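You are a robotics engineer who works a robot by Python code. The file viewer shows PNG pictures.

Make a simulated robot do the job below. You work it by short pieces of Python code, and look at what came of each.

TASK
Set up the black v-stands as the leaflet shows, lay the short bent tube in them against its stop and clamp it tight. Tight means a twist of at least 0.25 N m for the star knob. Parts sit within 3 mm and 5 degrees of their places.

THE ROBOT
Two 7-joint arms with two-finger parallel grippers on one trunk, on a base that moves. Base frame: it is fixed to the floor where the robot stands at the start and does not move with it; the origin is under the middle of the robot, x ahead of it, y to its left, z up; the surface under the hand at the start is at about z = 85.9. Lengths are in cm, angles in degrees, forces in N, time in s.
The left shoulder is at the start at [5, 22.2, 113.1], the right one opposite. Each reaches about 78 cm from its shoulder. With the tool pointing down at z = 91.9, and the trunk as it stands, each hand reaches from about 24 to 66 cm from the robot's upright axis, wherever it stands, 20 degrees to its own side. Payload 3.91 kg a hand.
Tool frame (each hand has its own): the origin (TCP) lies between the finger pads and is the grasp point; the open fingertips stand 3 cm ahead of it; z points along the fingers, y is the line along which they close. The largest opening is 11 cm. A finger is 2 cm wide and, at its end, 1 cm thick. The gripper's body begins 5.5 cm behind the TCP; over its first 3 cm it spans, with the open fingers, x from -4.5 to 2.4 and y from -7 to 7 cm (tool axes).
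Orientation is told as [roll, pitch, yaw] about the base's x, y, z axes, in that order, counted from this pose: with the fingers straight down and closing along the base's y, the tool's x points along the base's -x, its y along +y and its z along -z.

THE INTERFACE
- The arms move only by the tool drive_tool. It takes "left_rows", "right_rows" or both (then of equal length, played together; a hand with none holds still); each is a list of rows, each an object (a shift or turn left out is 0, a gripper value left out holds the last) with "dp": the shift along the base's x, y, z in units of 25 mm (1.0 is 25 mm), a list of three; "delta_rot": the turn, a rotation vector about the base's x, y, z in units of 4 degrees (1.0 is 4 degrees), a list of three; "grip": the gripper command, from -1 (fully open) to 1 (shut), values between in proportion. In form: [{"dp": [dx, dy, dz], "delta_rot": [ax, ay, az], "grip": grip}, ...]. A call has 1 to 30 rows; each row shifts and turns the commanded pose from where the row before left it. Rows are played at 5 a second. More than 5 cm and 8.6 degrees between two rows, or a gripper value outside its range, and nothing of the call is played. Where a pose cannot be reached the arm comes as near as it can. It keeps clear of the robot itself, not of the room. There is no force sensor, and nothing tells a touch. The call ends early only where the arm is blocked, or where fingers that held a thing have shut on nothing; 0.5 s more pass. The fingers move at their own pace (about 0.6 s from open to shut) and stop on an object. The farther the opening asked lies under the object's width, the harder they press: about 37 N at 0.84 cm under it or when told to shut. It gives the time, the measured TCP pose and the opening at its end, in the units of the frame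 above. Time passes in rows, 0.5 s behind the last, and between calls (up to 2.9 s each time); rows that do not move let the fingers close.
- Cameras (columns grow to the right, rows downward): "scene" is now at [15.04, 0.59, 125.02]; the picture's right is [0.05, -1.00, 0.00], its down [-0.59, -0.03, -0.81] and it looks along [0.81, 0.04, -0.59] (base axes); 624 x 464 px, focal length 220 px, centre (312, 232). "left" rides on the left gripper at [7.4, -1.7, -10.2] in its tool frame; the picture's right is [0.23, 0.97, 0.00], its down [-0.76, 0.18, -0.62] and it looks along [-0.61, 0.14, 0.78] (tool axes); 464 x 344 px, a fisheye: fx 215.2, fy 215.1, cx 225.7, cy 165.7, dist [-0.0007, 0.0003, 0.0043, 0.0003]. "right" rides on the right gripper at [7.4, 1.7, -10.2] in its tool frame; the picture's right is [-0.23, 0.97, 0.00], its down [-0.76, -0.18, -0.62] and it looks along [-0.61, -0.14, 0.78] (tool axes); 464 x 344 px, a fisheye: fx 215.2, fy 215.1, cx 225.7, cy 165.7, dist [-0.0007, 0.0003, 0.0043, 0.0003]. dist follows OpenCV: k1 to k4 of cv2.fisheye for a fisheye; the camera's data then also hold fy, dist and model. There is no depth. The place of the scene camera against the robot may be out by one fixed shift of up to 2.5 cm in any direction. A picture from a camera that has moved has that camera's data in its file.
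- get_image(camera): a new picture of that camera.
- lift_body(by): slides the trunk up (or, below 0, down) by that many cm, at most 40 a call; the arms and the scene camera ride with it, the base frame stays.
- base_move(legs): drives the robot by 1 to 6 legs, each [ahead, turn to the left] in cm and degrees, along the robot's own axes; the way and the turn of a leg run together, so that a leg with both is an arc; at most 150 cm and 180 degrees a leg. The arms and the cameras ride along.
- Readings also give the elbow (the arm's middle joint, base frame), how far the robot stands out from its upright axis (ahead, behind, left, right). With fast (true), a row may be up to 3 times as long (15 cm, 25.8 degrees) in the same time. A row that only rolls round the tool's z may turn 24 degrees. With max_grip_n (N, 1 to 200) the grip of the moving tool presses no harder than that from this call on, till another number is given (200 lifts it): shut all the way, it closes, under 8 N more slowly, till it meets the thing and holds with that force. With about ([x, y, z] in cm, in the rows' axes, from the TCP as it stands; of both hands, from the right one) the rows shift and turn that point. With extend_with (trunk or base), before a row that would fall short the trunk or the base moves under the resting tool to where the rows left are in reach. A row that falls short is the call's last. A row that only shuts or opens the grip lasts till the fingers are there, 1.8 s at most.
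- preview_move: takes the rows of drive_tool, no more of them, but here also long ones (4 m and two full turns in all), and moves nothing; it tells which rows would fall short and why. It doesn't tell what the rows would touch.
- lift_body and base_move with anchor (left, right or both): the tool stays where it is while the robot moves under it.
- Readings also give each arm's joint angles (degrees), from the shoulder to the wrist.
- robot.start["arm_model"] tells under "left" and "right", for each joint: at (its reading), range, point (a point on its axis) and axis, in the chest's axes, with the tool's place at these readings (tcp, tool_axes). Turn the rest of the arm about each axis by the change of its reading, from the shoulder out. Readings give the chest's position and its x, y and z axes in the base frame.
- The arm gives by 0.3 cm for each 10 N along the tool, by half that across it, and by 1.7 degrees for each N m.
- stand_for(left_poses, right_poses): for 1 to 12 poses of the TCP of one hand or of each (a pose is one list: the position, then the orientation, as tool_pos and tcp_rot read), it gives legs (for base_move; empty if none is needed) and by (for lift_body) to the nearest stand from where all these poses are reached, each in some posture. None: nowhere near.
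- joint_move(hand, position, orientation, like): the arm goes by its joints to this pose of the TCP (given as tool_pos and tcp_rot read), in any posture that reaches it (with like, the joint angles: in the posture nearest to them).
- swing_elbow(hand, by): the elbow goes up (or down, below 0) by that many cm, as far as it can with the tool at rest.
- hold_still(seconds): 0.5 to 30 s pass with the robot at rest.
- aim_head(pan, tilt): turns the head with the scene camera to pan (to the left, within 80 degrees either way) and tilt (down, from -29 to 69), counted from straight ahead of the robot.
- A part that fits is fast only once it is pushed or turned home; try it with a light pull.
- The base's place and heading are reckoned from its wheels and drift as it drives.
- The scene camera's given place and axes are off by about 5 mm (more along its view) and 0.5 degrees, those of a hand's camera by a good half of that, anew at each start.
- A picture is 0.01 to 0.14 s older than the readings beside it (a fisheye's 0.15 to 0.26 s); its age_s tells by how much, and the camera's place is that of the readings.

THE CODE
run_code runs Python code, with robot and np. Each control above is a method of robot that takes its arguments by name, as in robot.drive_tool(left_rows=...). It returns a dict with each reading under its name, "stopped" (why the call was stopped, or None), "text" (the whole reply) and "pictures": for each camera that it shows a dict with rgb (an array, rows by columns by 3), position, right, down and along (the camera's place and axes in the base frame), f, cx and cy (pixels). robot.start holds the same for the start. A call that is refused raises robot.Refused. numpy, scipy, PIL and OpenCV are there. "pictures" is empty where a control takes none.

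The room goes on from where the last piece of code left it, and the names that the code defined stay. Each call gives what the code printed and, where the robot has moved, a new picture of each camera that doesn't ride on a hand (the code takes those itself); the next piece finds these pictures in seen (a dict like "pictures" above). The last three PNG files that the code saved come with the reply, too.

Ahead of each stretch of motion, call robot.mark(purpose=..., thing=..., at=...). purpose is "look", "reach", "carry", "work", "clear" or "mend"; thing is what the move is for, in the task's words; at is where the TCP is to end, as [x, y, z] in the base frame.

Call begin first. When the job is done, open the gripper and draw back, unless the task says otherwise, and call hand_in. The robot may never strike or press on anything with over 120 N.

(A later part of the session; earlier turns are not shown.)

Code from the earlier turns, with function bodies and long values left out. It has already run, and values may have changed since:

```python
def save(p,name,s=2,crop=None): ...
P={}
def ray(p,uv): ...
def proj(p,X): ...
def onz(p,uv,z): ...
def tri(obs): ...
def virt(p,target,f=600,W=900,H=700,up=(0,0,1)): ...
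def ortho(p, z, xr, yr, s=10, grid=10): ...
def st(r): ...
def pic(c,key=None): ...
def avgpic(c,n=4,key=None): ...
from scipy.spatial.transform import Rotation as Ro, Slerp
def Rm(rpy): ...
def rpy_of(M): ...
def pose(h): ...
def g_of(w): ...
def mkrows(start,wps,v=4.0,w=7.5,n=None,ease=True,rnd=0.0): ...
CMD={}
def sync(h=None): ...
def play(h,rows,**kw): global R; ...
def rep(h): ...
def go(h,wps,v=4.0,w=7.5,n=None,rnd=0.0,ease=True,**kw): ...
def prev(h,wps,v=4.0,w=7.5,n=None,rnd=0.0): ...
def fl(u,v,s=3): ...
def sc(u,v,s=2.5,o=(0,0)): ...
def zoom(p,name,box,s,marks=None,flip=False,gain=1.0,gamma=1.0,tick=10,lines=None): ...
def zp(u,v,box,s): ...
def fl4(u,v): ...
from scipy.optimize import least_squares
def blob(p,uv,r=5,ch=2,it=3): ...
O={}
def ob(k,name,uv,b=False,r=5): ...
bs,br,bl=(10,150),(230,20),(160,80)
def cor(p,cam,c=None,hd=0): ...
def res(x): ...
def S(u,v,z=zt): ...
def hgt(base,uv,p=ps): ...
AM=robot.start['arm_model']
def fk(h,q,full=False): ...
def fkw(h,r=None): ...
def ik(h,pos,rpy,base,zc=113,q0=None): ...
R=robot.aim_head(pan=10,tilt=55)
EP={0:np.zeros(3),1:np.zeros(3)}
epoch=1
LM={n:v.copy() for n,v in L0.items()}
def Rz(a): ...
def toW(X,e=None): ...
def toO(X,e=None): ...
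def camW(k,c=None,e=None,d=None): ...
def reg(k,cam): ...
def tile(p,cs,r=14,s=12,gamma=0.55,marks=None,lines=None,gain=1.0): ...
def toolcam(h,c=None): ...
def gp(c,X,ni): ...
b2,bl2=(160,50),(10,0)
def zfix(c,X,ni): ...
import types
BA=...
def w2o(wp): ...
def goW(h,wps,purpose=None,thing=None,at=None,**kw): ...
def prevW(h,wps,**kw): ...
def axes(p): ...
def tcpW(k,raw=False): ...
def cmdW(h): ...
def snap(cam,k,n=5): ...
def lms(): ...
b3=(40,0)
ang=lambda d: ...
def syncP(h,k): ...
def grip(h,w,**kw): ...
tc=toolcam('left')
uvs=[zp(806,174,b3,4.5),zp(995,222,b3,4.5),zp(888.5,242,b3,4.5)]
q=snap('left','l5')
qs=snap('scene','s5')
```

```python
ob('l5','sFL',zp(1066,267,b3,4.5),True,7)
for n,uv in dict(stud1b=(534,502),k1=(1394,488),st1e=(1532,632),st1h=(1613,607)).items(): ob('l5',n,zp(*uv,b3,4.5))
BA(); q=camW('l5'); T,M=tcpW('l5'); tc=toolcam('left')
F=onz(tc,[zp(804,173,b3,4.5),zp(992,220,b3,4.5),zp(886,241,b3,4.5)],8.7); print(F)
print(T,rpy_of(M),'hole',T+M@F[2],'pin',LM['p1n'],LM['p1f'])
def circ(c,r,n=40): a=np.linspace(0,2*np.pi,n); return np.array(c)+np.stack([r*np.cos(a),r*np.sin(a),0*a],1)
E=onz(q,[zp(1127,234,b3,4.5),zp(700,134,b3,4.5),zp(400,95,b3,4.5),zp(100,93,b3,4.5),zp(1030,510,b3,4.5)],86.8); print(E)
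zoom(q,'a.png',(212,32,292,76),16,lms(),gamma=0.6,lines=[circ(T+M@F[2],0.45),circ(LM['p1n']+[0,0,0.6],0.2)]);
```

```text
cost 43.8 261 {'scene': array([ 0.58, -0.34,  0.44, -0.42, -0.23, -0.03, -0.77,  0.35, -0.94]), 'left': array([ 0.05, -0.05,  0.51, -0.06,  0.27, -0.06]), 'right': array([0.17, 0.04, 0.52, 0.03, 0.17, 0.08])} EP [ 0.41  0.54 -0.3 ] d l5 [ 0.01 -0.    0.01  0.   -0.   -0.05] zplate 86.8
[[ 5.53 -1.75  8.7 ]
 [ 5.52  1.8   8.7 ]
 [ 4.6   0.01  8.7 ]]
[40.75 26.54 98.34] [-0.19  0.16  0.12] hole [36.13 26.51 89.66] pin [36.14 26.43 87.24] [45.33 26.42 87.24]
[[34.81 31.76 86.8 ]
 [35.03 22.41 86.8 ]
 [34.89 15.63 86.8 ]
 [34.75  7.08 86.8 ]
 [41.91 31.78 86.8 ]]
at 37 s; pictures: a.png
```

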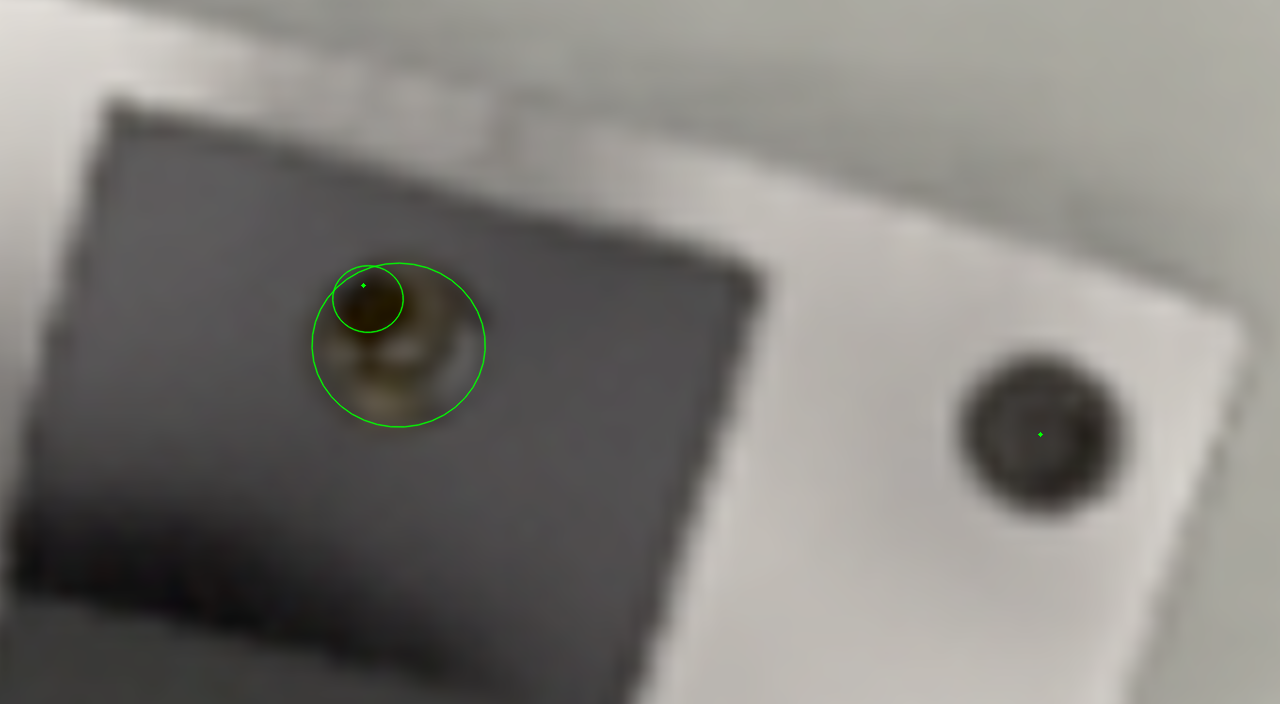

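```python
syncP('left','l5')
goW('left',[([40.75,26.46,97.8],[0,0,0]),([40.75,26.46,96.05],[0,0,0])],v=0.5)
```

```text
t 38.4 left [40.11, 25.68, 96.5] [0.0, 0.0, 0.5] open 3.6 err [-0.09 -0.21  0.45] q [-44.1, 138.6, 41.9, 126.7, -69.1, 61.1, -114.5] trunk [-37.3, 10.9]
at 38 s; pictures: scene
```

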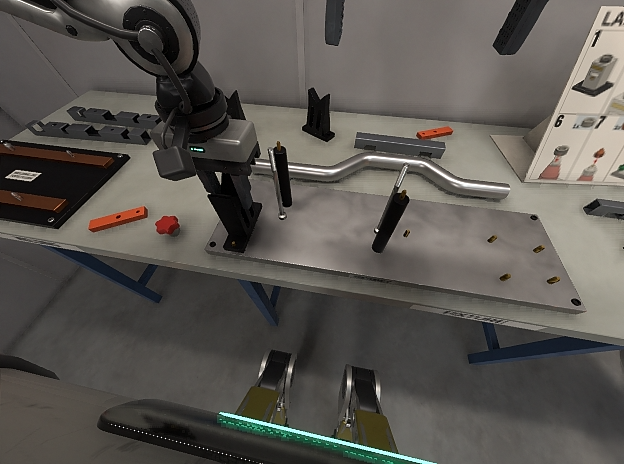

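```python
q=snap('left','l6'); qs=snap('scene','s6')
zoom(q,'a.png',(40,0,400,230),4,None,gamma=0.6);
zoom(qs,'b.png',(190,130,330,280),7,None,gamma=0.6);
```

```text
l6 tcp [40.8  26.4  96.55] [0.03 0.04 0.04] cmd [40.75 26.46 96.05] [0. 0. 0.]
at 38 s; pictures: a.png, b.png
```

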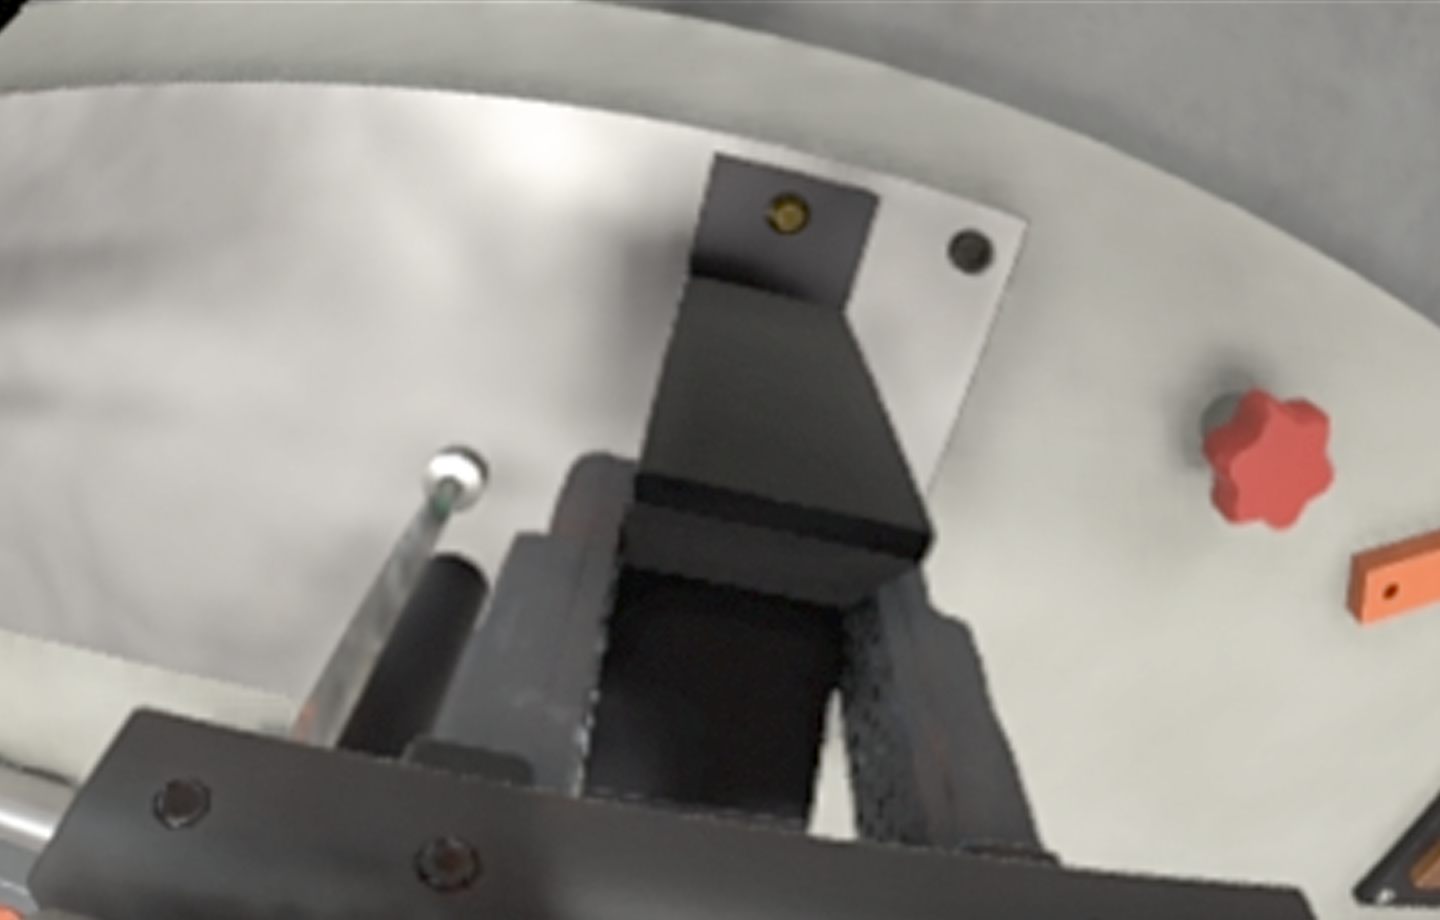

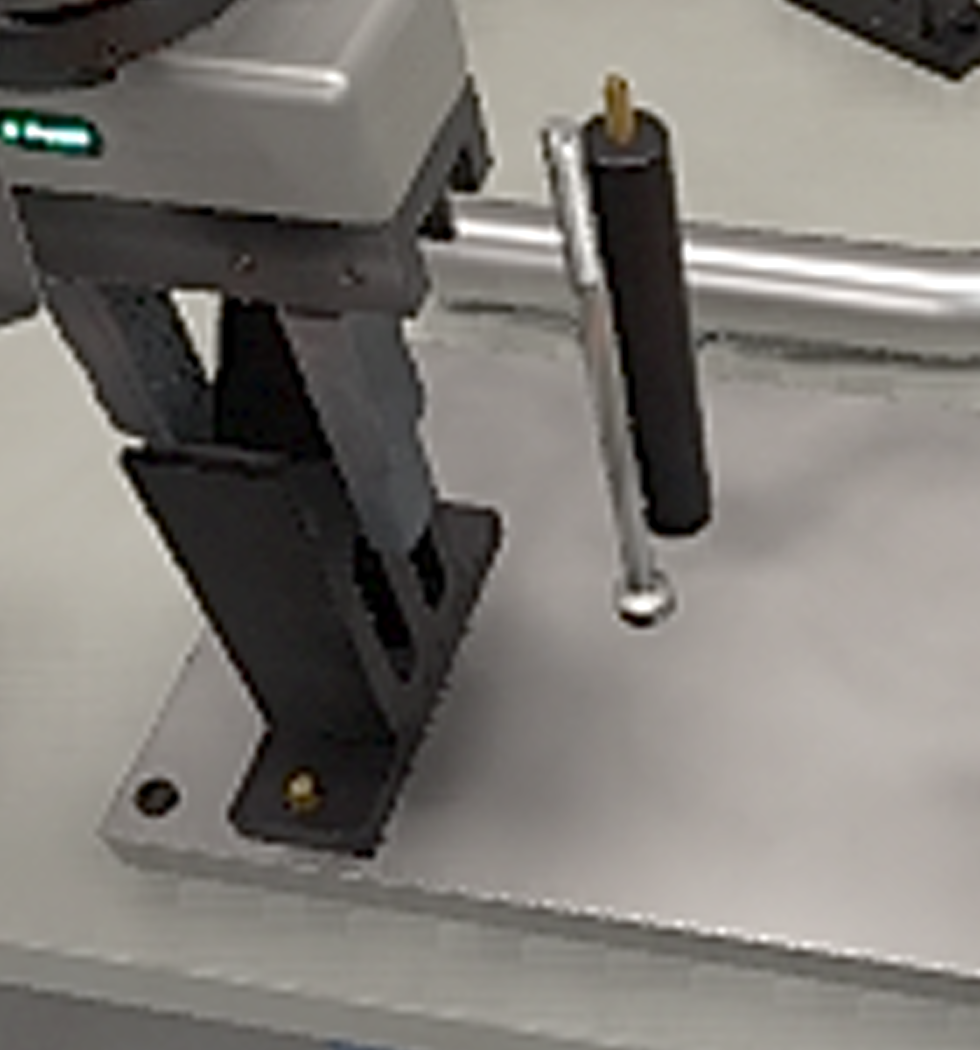

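```python
def onx(p,uv,x,ax=0):
    d=ray(p,uv); t=(x-p['position'][ax])/d[:,ax]; return p['position']+d*t[:,None]
ob('l6','sFL',zp(970,251,b3,4),True,7); ob('l6','tp1',zp(789,215,b3,4)); ob('s6','tp1',zp(300,780,(190,130),7))
for n in ['sFL','sBR','sFR','p3n','p3f','p4n','p4f','p2n']: O[('s6',n)]=O[('s2',n)]
ob('l6','fA1',zp(715,152,b3,4)); ob('l6','fA2',zp(880,195,b3,4)); ob('s6','fA2',zp(229,815,(190,130),7))
BA(); print(LM['tp1'],LM['fA2'])
qs=camW('s6'); b6=(190,130)
print('plate',onz(qs,[zp(103,832,b6,7)],86.78),onx(qs,[zp(103,832,b6,7),zp(125,868,b6,7),zp(700,932,b6,7),zp(700,965,b6,7)],34.8))
print('foot',onx(qs,[zp(375,858,b6,7),zp(238,838,b6,7),zp(229,815,b6,7)],35.25))
def box(c,hx,hy,z0,z1,yaw=0):
    A=Rz(yaw); s=[(-1,-1),(1,-1),(1,1),(-1,1),(-1,-1)]
    f=lambda a,b,z: A@np.array([a*hx,b*hy,0])+[c[0],c[1],z]
    return [np.array([f(a,b,z) for a,b in s]) for z in (z0,z1)]+[np.array([f(a,b,z0),f(a,b,z1)]) for a,b in s[:4]]
zoom(qs,'b.png',(195,190,275,270),14,None,gamma=0.5,lines=box((40.75,26.42),5.52,1.8,86.78,87.68));
```

```text
cost 45.1 281 {'scene': array([ 0.58, -0.39,  0.45, -0.43, -0.24, -0.02, -0.81,  0.35, -0.97]), 'left': array([ 0.05, -0.05,  0.5 , -0.06,  0.27, -0.06]), 'right': array([0.17, 0.04, 0.51, 0.02, 0.17, 0.09])} EP [ 0.4   0.54 -0.31] d s6 [-0.    0.01 -0.02  0.03  0.02 -0.01] zplate 86.8
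[36.08 26.35 88.53] [35.25 28.15 87.7 ]
plate [[34.72 31.59 86.78]] [[34.8  31.71 86.61]
 [34.8  31.93 84.63]
 [34.8  16.11 86.41]
 [34.8  16.27 84.47]]
foot [[35.25 24.57 86.68]
 [35.25 28.26 86.57]
 [35.25 28.08 87.77]]
at 38 s; pictures: b.png
```

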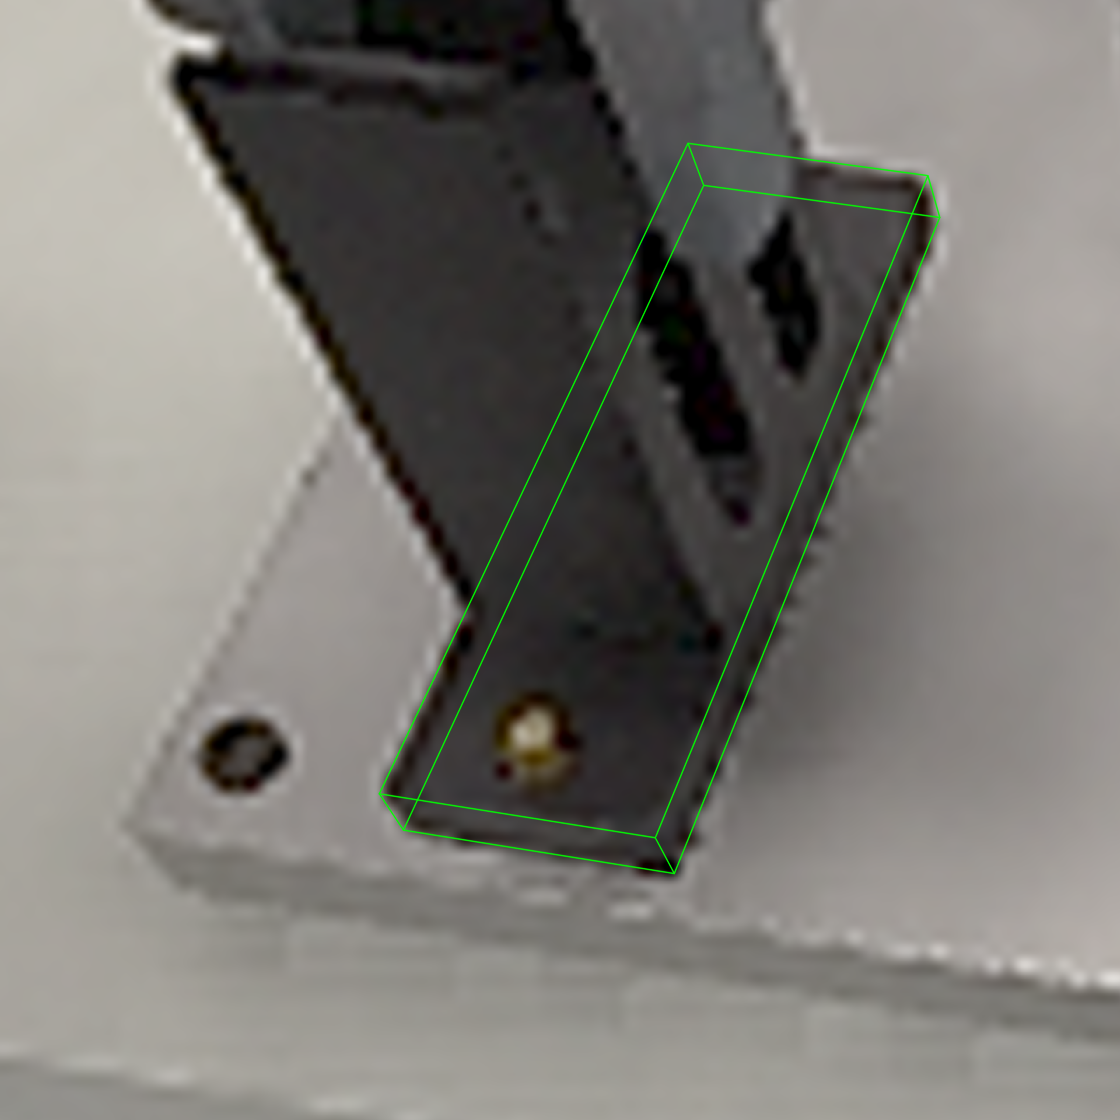

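```python
def go2(wl,wr,n=None,v=4.0,w=7.5,rnd=0.0,preview=False,**kw):
    global R
    wl=[w2o(a) for a in wl]; wr=[w2o(a) for a in wr]
    if n is None: n=max(len(mkrows(CMD['left'],wl,v,w)),len(mkrows(CMD['right'],wr,v,w)))
    a=mkrows(CMD['left'],wl,v,w,n,True,rnd); b=mkrows(CMD['right'],wr,v,w,n,True,rnd)
    if preview:
        t=robot.preview_move(left_rows=a,right_rows=b)['text']; print(n,t); return t
    R=robot.drive_tool(left_rows=a,right_rows=b,**kw)
    for h,ww in (('left',wl),('right',wr)):
        CMD[h]=(np.array(ww[-1][0],float),np.array(ww[-1][1],float)); rep(h)
    if R['stopped']: print(R['text']); sync()
robot.mark(purpose="clear",thing="wide black v-stand",at=[57.4,37.5,107])
grip('left',5.4)
wl=[([40.75,26.5,104.5],[0,0,0]),([45,30.5,107],[0,0,15]),([58,38,107],[0,0,55])]
wr=[([32,-24,118],[0,0,-20])]
t=go2(wl,wr,rnd=0.6,preview=True)
if t.startswith('every'): go2(wl,wr,rnd=0.6)
```

```text
t 39.2 left [40.18, 25.79, 96.3] [0.0, 0.0, 0.5] open 5.4 err [-0.02 -0.1   0.25] q [-44.4, 138.7, 41.8, 126.7, -69.4, 60.8, -114.3] trunk [-37.3, 10.9]
11 every row is in reach
t 41.9 left [57.34, 37.48, 106.9] [0.2, 0.3, 55.0] open 5.4 err [-0.06 -0.05 -0.1 ] q [-48.4, 143.0, 42.8, 74.4, -53.6, 83.0, -104.0] trunk [-37.3, 10.9]
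t 41.9 right [31.93, -24.27, 118.02] [0.1, 0.1, -19.5] open 10.99 err [0.2  0.34 0.02] q [169.8, 71.7, -125.7, 118.9, -49.4, 115.0, -111.4] trunk [-37.3, 10.9]
at 42 s; pictures: scene
```

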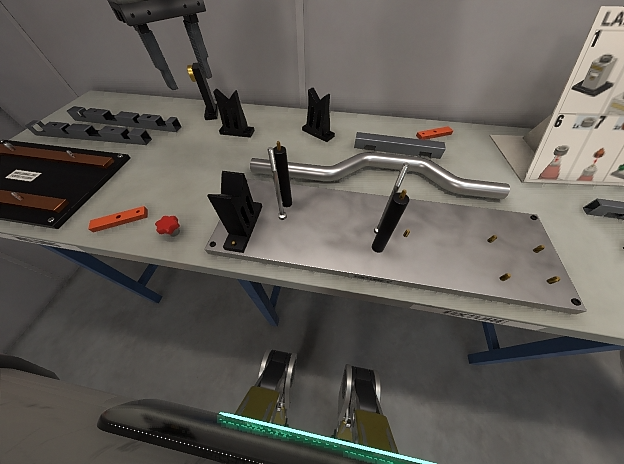

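```python
q=snap('left','l7'); qs=snap('scene','s7'); qr=snap('right','r7')
zoom(q,'a.png',(0,0,400,230),4,lms(),gamma=0.6);
def newep():
    global epoch
    EP[epoch+1]=EP[epoch].copy(); epoch+=1
robot.mark(purpose="reach",thing="second black v-stand",at=[73,40.7,94.5])
R=robot.base_move(legs=[[4.5,-40]],anchor='left'); st(R); newep(); sync()
R=robot.aim_head(pan=25,tilt=50)
```

```text
l7 tcp [ 57.94  38.06 106.83] [ 0.06  0.15 54.7 ] cmd [ 58.  38. 107.] [ 0.  0. 55.]
r7 tcp [ 32.25 -23.67 118.22] [  0.01  -0.03 -19.64] cmd [ 32. -24. 118.] [  0.   0. -20.]
t 45.9 stopped None
left [57.18, 37.37, 107.01] [0.1, -0.1, 54.9] open 5.4 q [-11.1, 104.1, 23.9, 99.6, -74.2, 99.7, -90.3] elb [32.78, 52.15, 120.76]
right [21.75, -31.71, 118.02] [-0.1, 0.0, -39.7] open 10.99 q [169.3, 71.7, -125.1, 118.9, -49.4, 115.3, -110.8] elb [-1.28, -42.95, 123.78]
base [8.0, 6.59, -19.4] trunk [-37.3, 11.0] out [42.2, 29.3, 57.1, 56.9] head [10.0, 55.0]
at 47 s; pictures: scene, a.png
```

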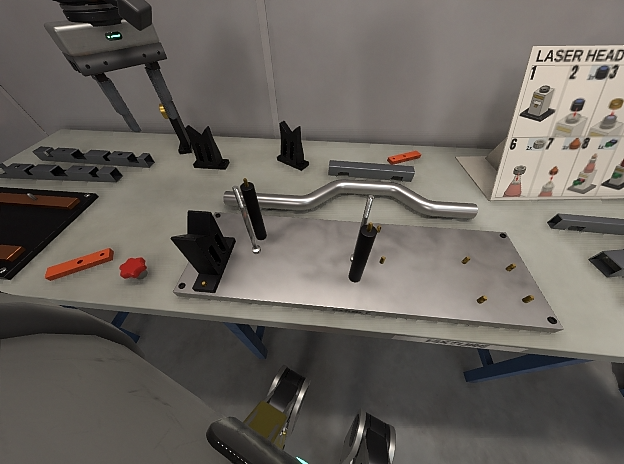

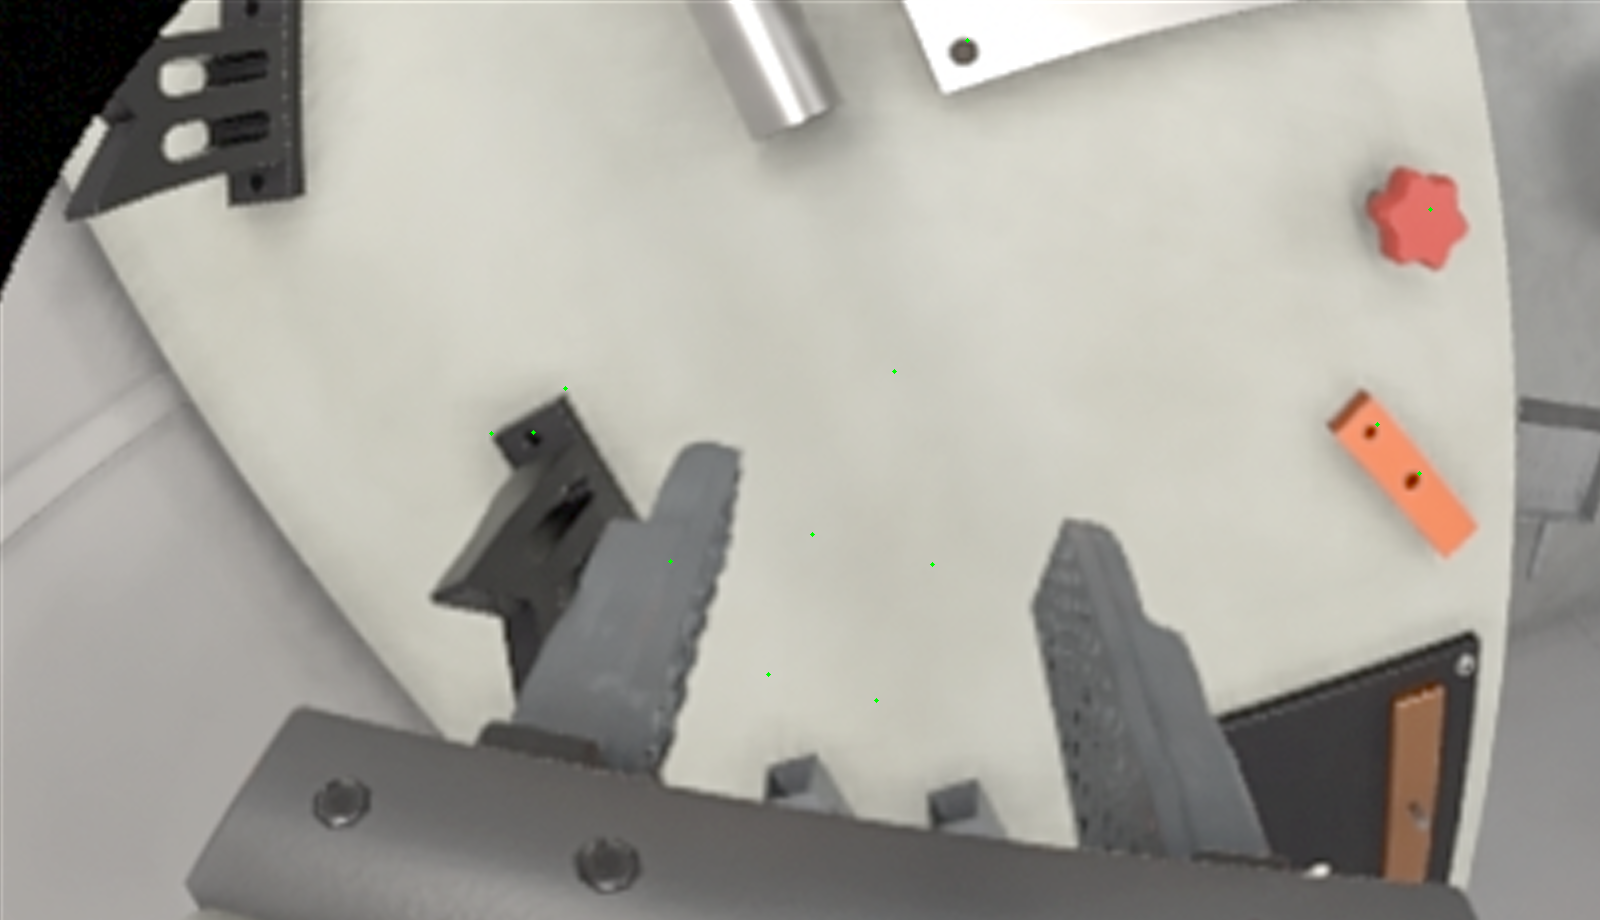

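```python
src=BA.__code__
def patch(code,f): return code.replace(co_consts=tuple(patch(c,f) if isinstance(c,types.CodeType) else f(c) for c in code.co_consts))
BA=types.FunctionType(patch(src,lambda v:(.1,.1,.1,.2,.2,.2) if v==(.07,.07,.07,.1,.1,.1) else v),globals(),'BA',(True,))
def auto(k,names,shift=(0,0)):
    q=camW(k)
    for n in names:
        uv=proj(q,LM[n])[0]; rad=0.5 if n[0]=='s' else 0.42; dz=0 if n[0]=='s' else 0.8
        pts=np.vstack([circ(LM[n]+[0,0,dz],rad),circ(LM[n]-[0,0,dz*0.7],rad)])
        r=int(np.ceil(np.linalg.norm(proj(q,pts)-uv,axis=1).max()+1.0))
        b=blob(P[k],uv+shift,r+2); b=blob(P[k],b,r); O[(k,n)]=b; print(n,(b-uv).round(1),end='; ')
    print()
for k in [kk for kk in O if kk[1] in('At1','At2','At3','At4')]: del O[k]
for n in ['At1','At2','At3','At4']: LM.pop(n)
b0=(0,0)
ob('l7','sBL',zp(963,51,b0,4),True,5)
for n,uv in dict(k1=(1421,219),st1e=(1370,432),st1h=(1412,481),Bh1=(532,437),Bf1=(491,437),Bf2=(566,395)).items(): ob('l7',n,zp(*uv,b0,4))
q=snap('left','l8'); qs=snap('scene','s8')
auto('s8',['sFL','sBR','sFR','p2n','p3n','p3f','p4n','p4f'])
auto('l8',['sBL'])
BA(); st(R)
zoom(camW('l8'),'a.png',(0,0,400,230),4,lms(),gamma=0.6);
zoom(camW('s8'),'b.png',(140,90,330,200),8,lms(),gamma=0.55);
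zoom(camW('r7'),'c.png',(60,0,464,230),4,lms(),gamma=0.7);
```

```text
l8 tcp [ 57.81  37.86 106.95] [-0.11 -0.1  54.84] cmd [ 57.78  37.84 107.01] [ 0.1  -0.1  54.59]
sFL [-0.2 -1.3]; sBR [-0.3 -0.2]; sFR [-0.9 -0.2]; p2n [-0.8 -0.6]; p3n [-0.9 -0.4]; p3f [-0.5 -0.3]; p4n [-0.7 -0.3]; p4f [-0.6 -0.2]; 
sBL [-1.2 -1.2]; 
cost 38.6 295 {'scene': array([ 0.51, -0.32,  0.52, -0.42, -0.23, -0.04, -0.76,  0.25, -0.88]), 'left': array([ 0.05, -0.04,  0.53, -0.02,  0.3 , -0.05]), 'right': array([0.17, 0.03, 0.54, 0.03, 0.2 , 0.09])} EP [ 0.47  0.58 -0.07] d s8 [-0.04 -0.06 -0.02 -0.06  0.12 -0.05] zplate 86.72
t 47.0 stopped None
left [57.17, 37.39, 107.02] [0.0, -0.1, 55.0] open 5.4 q [-11.0, 104.1, 23.9, 99.6, -74.1, 99.7, -90.1] elb [32.78, 52.15, 120.76]
right [21.74, -31.7, 118.02] [-0.1, -0.1, -39.7] open 10.99 q [169.3, 71.7, -125.1, 118.9, -49.4, 115.3, -110.8] elb [-1.28, -42.95, 123.78]
base [8.0, 6.59, -19.4] trunk [-37.3, 11.0] out [42.2, 29.3, 57.1, 56.8] head [25.1, 50.0]
at 47 s; pictures: a.png, b.png, c.png
```

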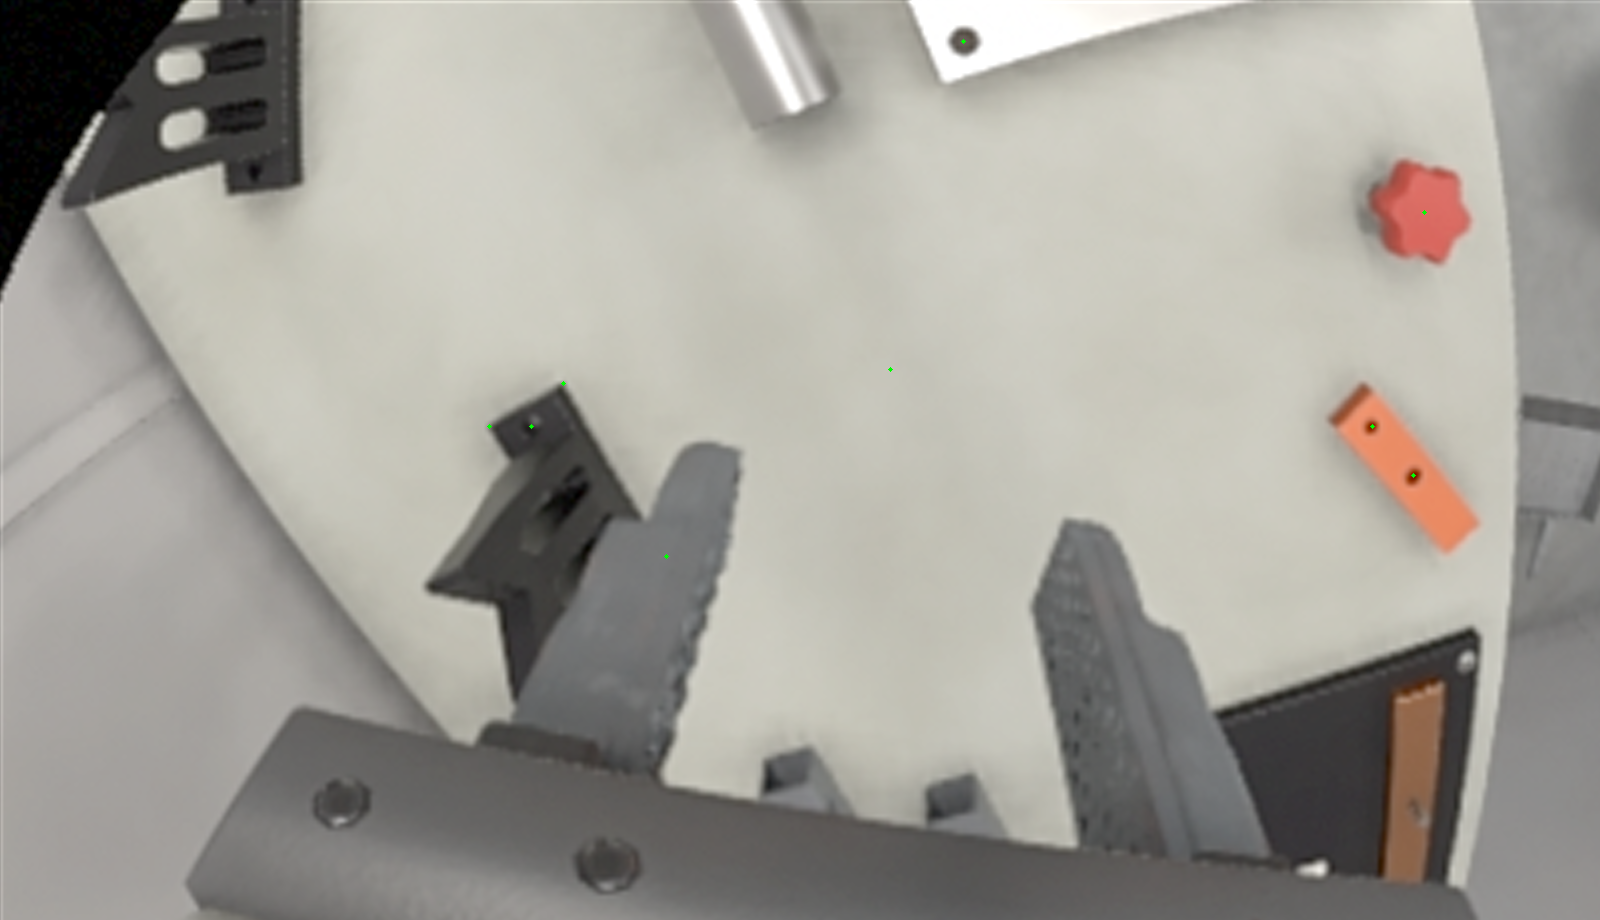

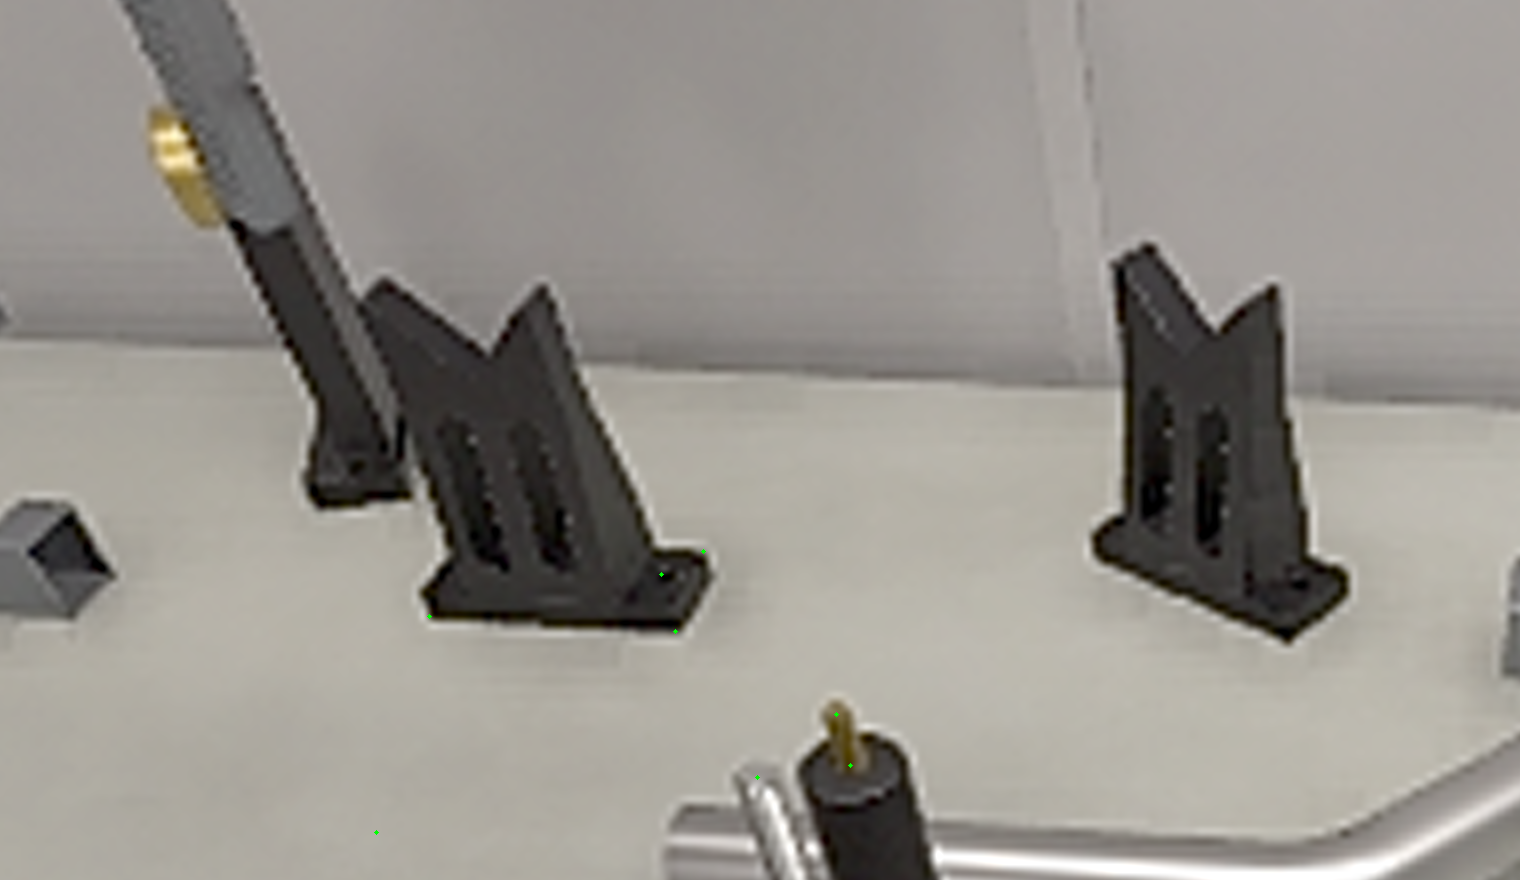

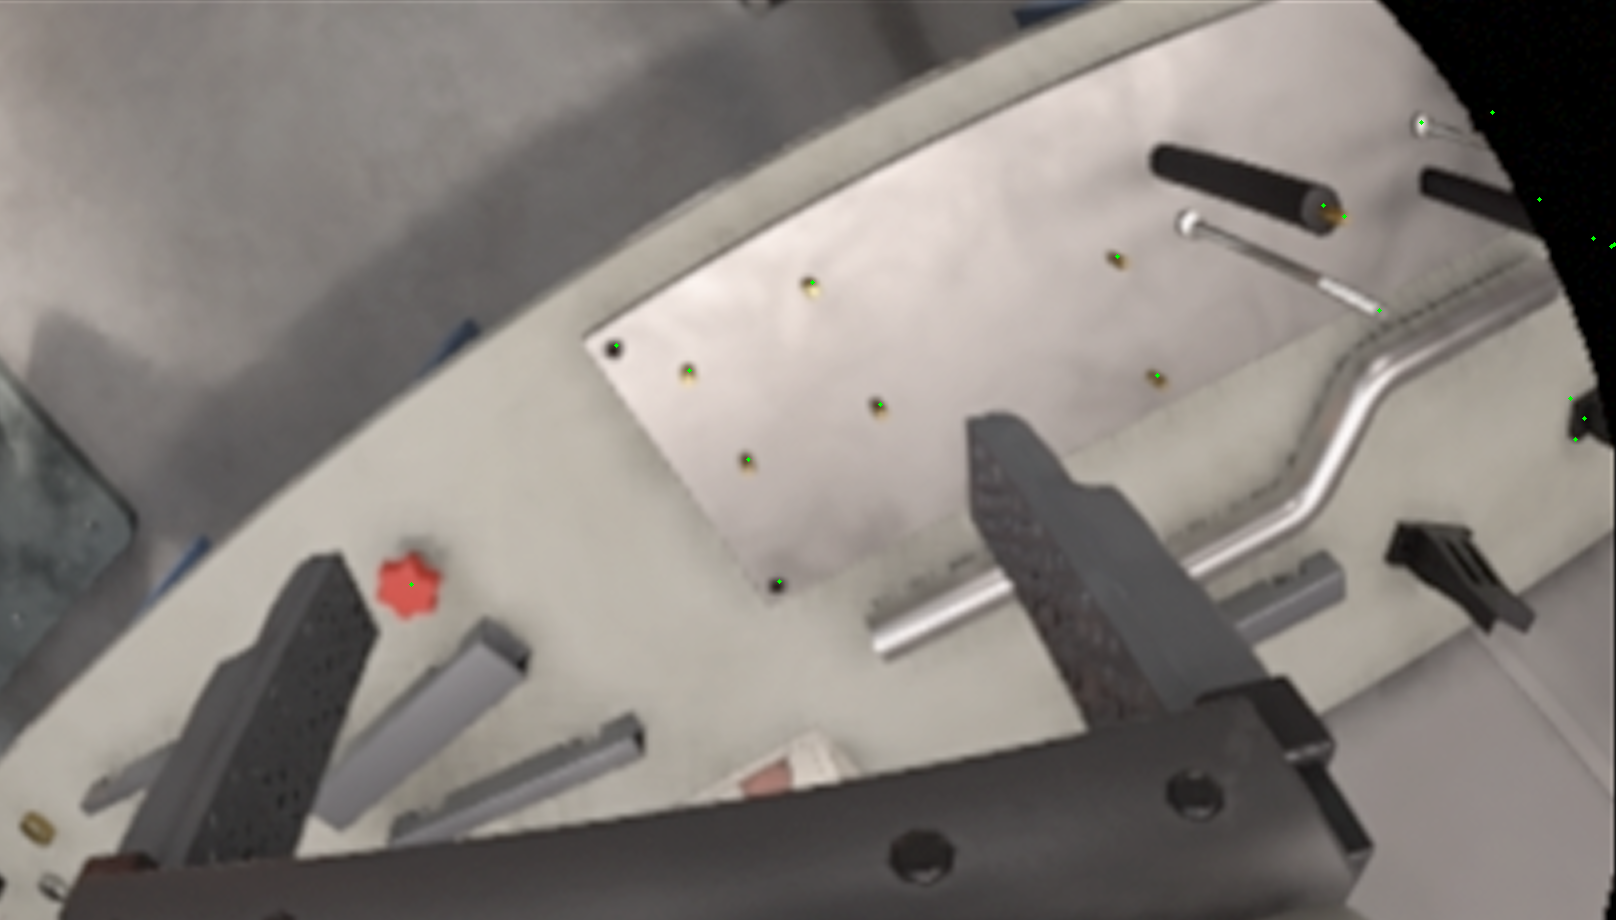

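```python
auto('r7',['sFR','sBR','p2n','p2f','p3f','p4f'])
for n,uv in dict(stud2t=(1377,311),heel2t=(1346,218),post2t=(1322,211),k2=(408,586),stud1b=(1422,125),stud2b=(1189,224)).items(): ob('r7',n,zp(*uv,(60,0),4))
ob('l2','stud2b',zp(190,167,bl2,5)); ob('r2','stud2b',sc(520,205))
b8=(140,90)
for n,a,b in [('Cf1',(1098,557),(304,194)),]:
    ob('s8',n,zp(*a,b8,8)); ob('l7',n,zp(*b,b0,4))
ob('s2','Cf1',zp(1136,637,b2,8)); ob('s2','Cf2',zp(1334,733,b2,8)); ob('s8','Cf2',zp(1288,643,b8,8)); ob('r7','Cf2',zp(1400,521,(60,0),4)); ob('r2','Cf2',sc(715,436))
ob('l7','Ch1',zp(252,8,b0,4)); ob('s8','Ch1',zp(1296,585,b8,8)); ob('s2','Ch1',zp(1343,672,b2,8))
for n,uv in dict(k1=(1423,212),st1e=(1372,427),st1h=(1413,476),Bh1=(531,427),Bf1=(488,427),Bf2=(564,384),Cf1=(301,183)).items(): ob('l8',n,zp(*uv,b0,4))
BA()
for n in LM: print(n,LM[n])
print(onz(camW('l7'),[zp(252,8,b0,4),zp(256,182,b0,4)],85.7))
base=R['robot x, y, heading']; q0=np.array(R['left_joint angles'])
wp=w2o(([73.5,41.07,102],[0,0,90]))
q1,e,el=ik('left',wp[0],wp[1],base,q0=[80,70,-70,60,-90,90,-75]); print(q1,e,el)
A=np.array(R['chest axes']).T
for s in np.linspace(0,1,11):
    T,M,pp=fk('left',q0+(q1-q0)*s,True); print(round(s,1),A@T+R['chest position'],rpy_of(A@M),A@pp[3]+R['chest position'])
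t=prevW('left',[([73.5,41.07,102],[0,0,90]),([73.5,41.07,94.5],[0,0,90]),([73,41,108],[0,0,90]),([55,-3.5,108],[0,0,0]),([47.7,-3.5,96],[0,0,0])])
```

```text
sFR [-0.8  0.8]; sBR [-0.6  0.9]; p2n [-0.3  0.9]; p2f [-0.4  0.8]; p3f [-0.8  0.6]; p4f [-0.6  0.6]; 
cost 43.3 345 {'scene': array([ 0.51, -0.27,  0.58, -0.43, -0.21, -0.03, -0.8 ,  0.24, -0.79]), 'left': array([ 0.05, -0.03,  0.53,  0.01,  0.29, -0.04]), 'right': array([0.17, 0.05, 0.54, 0.07, 0.18, 0.08])} EP [ 0.51  0.58 -0.06] d s8 [-0.05 -0.07 -0.02 -0.06  0.09 -0.06] zplate 86.68
heel1t [ 48.01  19.89 100.48]
heel2t [ 40.62   1.41 100.63]
k1 [38.31 40.56 87.48]
k2 [ 40.58 -45.8   87.9 ]
p1f [45.44 26.41 87.15]
p1n [36.24 26.42 87.15]
p2f [51.58 -3.65 87.15]
p2n [44.15 -3.65 87.15]
p3f [ 45.57 -18.7   87.16]
p3n [ 38.15 -18.69  87.14]
p4f [ 44.78 -26.09  87.16]
p4n [ 38.96 -26.09  87.15]
post1t [48.05 19.93 99.21]
post2t [40.63  1.4  99.16]
sBL [52.67 30.7  86.68]
sBR [ 52.68 -28.53  86.68]
sFL [36.06 30.7  86.68]
sFR [ 36.04 -28.53  86.68]
st1e [41.13 49.67 85.92]
st1h [39.19 52.74 85.86]
stud1b [44.41 19.91 86.85]
stud1t [ 44.47  19.92 101.83]
stud2t [ 44.39   1.48 101.62]
g1 [ 2.31  4.52 -6.32]
g2 [ 2.31  2.49 -6.32]
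g3 [0.96 5.53 2.99]
g4 [-0.04  0.   -0.07]
Ahole [59.39 41.09 85.94]
Bf1 [75.5  36.49 85.64]
Bf2 [71.85 36.53 84.81]
Bf3 [71.98 45.63 84.73]
Bh1 [73.59 37.31 85.9 ]
fA2 [35.34 28.14 87.61]
tp1 [36.17 26.34 88.44]
Cf1 [78.   22.81 84.69]
Cf2 [73.11 14.92 85.  ]
Ch1 [75.2  14.95 85.87]
stud2b [44.19  1.31 86.77]
[[75.3  14.86 85.7 ]
 [79.06 21.18 85.7 ]]
[ 105.   57. -101.   46.  -85.   97.  -82.] 0.0 [ 44.39  42.65 117.34]
0.0 [ 57.23  37.45 106.95] [-0.01 -0.06 55.09] [ 32.88  52.01 120.55]
0.1 [ 57.88  41.09 105.25] [-1.67  4.3  64.14] [ 31.76  53.08 118.28]
0.2 [ 58.52  43.52 102.78] [-1.96  9.15 71.37] [ 31.45  53.58 115.77]
0.3 [59.37 44.62 99.93] [-1.01 13.65 76.91] [ 31.98  53.49 113.35]
0.4 [60.57 44.51 97.19] [ 0.78 17.1  80.93] [ 33.26  52.85 111.34]
0.5 [62.14 43.51 94.98] [ 2.85 18.98 83.6 ] [ 35.13  51.72 109.99]
0.6 [64.04 42.05 93.67] [ 4.62 18.96 85.12] [ 37.37  50.21 109.51]
0.7 [66.2  40.64 93.5 ] [ 5.57 16.93 85.87] [ 39.71  48.43 110.02]
0.8 [68.52 39.73 94.69] [ 5.34 12.93 86.39] [ 41.85  46.52 111.54]
0.9 [70.88 39.67 97.41] [ 3.65  7.21 87.45] [ 43.53  44.6  114.01]
1.0 [ 72.99  40.68 101.85] [ 0.22  0.27 89.89] [ 44.49  42.81 117.27]
27 rows: left hand would fall short: row 21, 22, 23 (row 21: joint 1, 2 at its end (1 is at the shoulder); short by 2.3 cm and 4.0 degrees; another posture of the arm reaches the last pose; with extend_with the robot looks for a place from which the rows are in reach)
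at 47 s; pictures: scene
```

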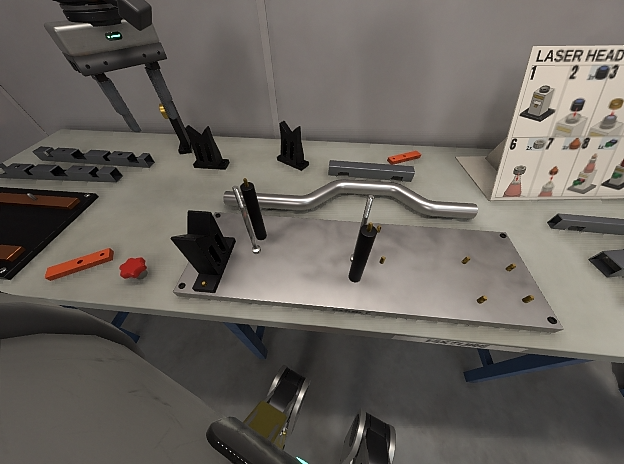

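```python
def ik1(h,pos,rpy,j1,q0):
    A=np.array(R['chest axes']).T; Tt=A.T@(np.array(pos)-R['chest position']); Mt=A.T@Rm(rpy)
    def f(q):
        T,M=fk(h,q); return np.concatenate([T-Tt,Ro.from_matrix(M@Mt.T).as_rotvec(degrees=True)*0.5,[(q[0]-j1)*0.05]])
    rg=np.array(AM[h]['range']); s=least_squares(f,q0,bounds=(rg[:,0],rg[:,1])); return s.x,np.linalg.norm(s.fun[:6])
for tgt in [[73.6,41,106],[73.6,41,108],[70,43,107],[66,45,107]]:
  for j1 in [80,90,100]:
    wp=w2o((tgt,[0,0,89])); q1,e=ik1('left',wp[0],wp[1],j1,[100,60,-95,50,-85,97,-82])
    path=np.array([A@fk('left',q0+(q1-q0)*s)[0]+R['chest position'] for s in np.linspace(0,1,21)]); i=path[:,2].argmin()
    print(tgt,j1,q1.round(),round(e,2),path[i],path[17],(A@fk('left',q1,True)[2][3]+R['chest position']))
```

```text
[73.6, 41, 106] 80 [  88.   51.  -48.   42. -123.  115.  -88.] 0.09 [66.53 47.   98.93] [ 70.66  43.09 100.98] [ 46.41  40.24 113.7 ]
[73.6, 41, 106] 90 [  90.   51.  -53.   42. -119.  114.  -87.] 0.0 [66.48 46.51 98.61] [ 70.64  42.77 100.84] [ 46.26  40.47 114.23]
[73.6, 41, 106] 100 [ 100.   54.  -78.   42. -101.  107.  -85.] 0.0 [66.07 43.77 96.75] [70.45 40.98 99.8 ] [ 45.41  41.52 116.71]
[73.6, 41, 108] 80 [  94.   50.  -55.   39. -120.  115.  -88.] 0.14 [66.79 46.37 99.05] [ 70.93  42.58 102.01] [ 46.45  39.94 115.54]
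[73.6, 41, 108] 90 [  94.   50.  -55.   39. -120.  115.  -88.] 0.04 [66.81 46.33 98.99] [ 70.95  42.54 102.01] [ 46.47  39.88 115.66]
[73.6, 41, 108] 100 [ 100.   52.  -71.   39. -107.  111.  -87.] 0.0 [65.46 45.41 97.8 ] [ 70.83  41.42 101.37] [ 45.93  40.54 117.1 ]
[70, 43, 107] 80 [  91.   62.  -60.   57. -108.  115.  -81.] 0.15 [ 63.7   46.12 101.08] [ 67.19  43.83 102.88] [ 43.12  45.1  114.17]
[70, 43, 107] 90 [  91.   62.  -61.   56. -107.  115.  -81.] 0.02 [ 63.71  46.07 101.02] [ 67.21  43.78 102.89] [ 43.15  45.05 114.34]
[70, 43, 107] 100 [100.  64. -77.  56. -99. 111. -80.] 0.0 [ 63.66  44.8  100.1 ] [ 67.24  42.88 102.39] [ 42.53  45.59 116.05]
[66, 45, 107] 80 [  90.   73.  -62.   69. -100.  115.  -77.] 0.21 [ 61.03  46.31 103.17] [ 63.6   45.18 104.22] [ 39.44  48.84 113.87]
[66, 45, 107] 90 [  91.   73.  -64.   69. -100.  115.  -77.] 0.03 [ 61.04  46.25 103.09] [ 63.62  45.12 104.24] [ 39.48  48.8  114.11]
[66, 45, 107] 100 [100.  73. -77.  69. -96. 112. -77.] 0.0 [ 61.05  45.63 102.5 ] [ 63.69  44.63 103.92] [ 39.05  49.07 115.26]
at 47 s; pictures: none, as the robot has not moved
```

```python
wp=w2o(([67.5,42.5,106],[0,0,80])); q1,e=ik1('left',wp[0],wp[1],93,[100,60,-95,50,-85,97,-82])
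path=np.array([A@fk('left',q0+(q1-q0)*s)[0]+R['chest position'] for s in np.linspace(0,1,21)]); print(q1,path[path[:,2].argmin()])
robot.mark(purpose="reach",thing="second black v-stand",at=[73.1,40.5,94.5])
R=robot.joint_move(hand='left',position=wp[0].tolist(),orientation=wp[1].tolist(),like=q1.tolist()); CMD['left']=wp[:2]; rep('left'); print(R['stopped'])
W=[([73.65,41.03,101],[0,0,89.3],5.0)]
if prevW('left',W).startswith('every'): goW('left',W,v=3.2)
```

```text
[ 93.    69.4  -69.15  67.83 -98.35 112.25 -83.39] [ 61.84  44.65 101.55]
t 51.1 left [66.95, 41.91, 105.98] [-0.1, 0.2, 79.9] open 5.4 err [ 0.   -0.03 -0.02] q [93.5, 69.3, -69.7, 67.6, -98.1, 112.1, -83.6] trunk [-37.3, 11.0]
None
4 rows: every row is in reach
t 52.4 left [72.96, 40.49, 101.02] [0.0, 0.0, 89.5] open 5.01 err [-0.14  0.02  0.02] q [90.3, 57.0, -71.9, 47.0, -102.7, 103.5, -82.4] trunk [-37.3, 11.0]
at 52 s; pictures: scene
```

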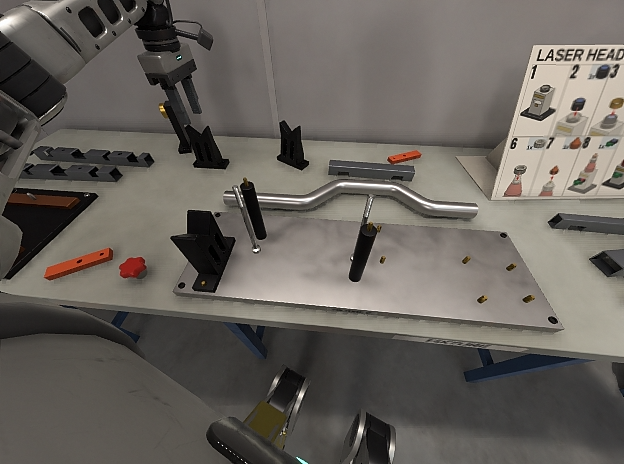

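```python
q=snap('left','l9')
zoom(q,'a.png',(0,0,400,230),4,lms(),gamma=0.6);
```

```text
l9 tcp [ 73.54  41.25 100.9 ] [ 0.02 -0.05 89.35] cmd [ 73.65  41.03 101.  ] [ 0.   0.  89.3]
at 52 s; pictures: a.png
```

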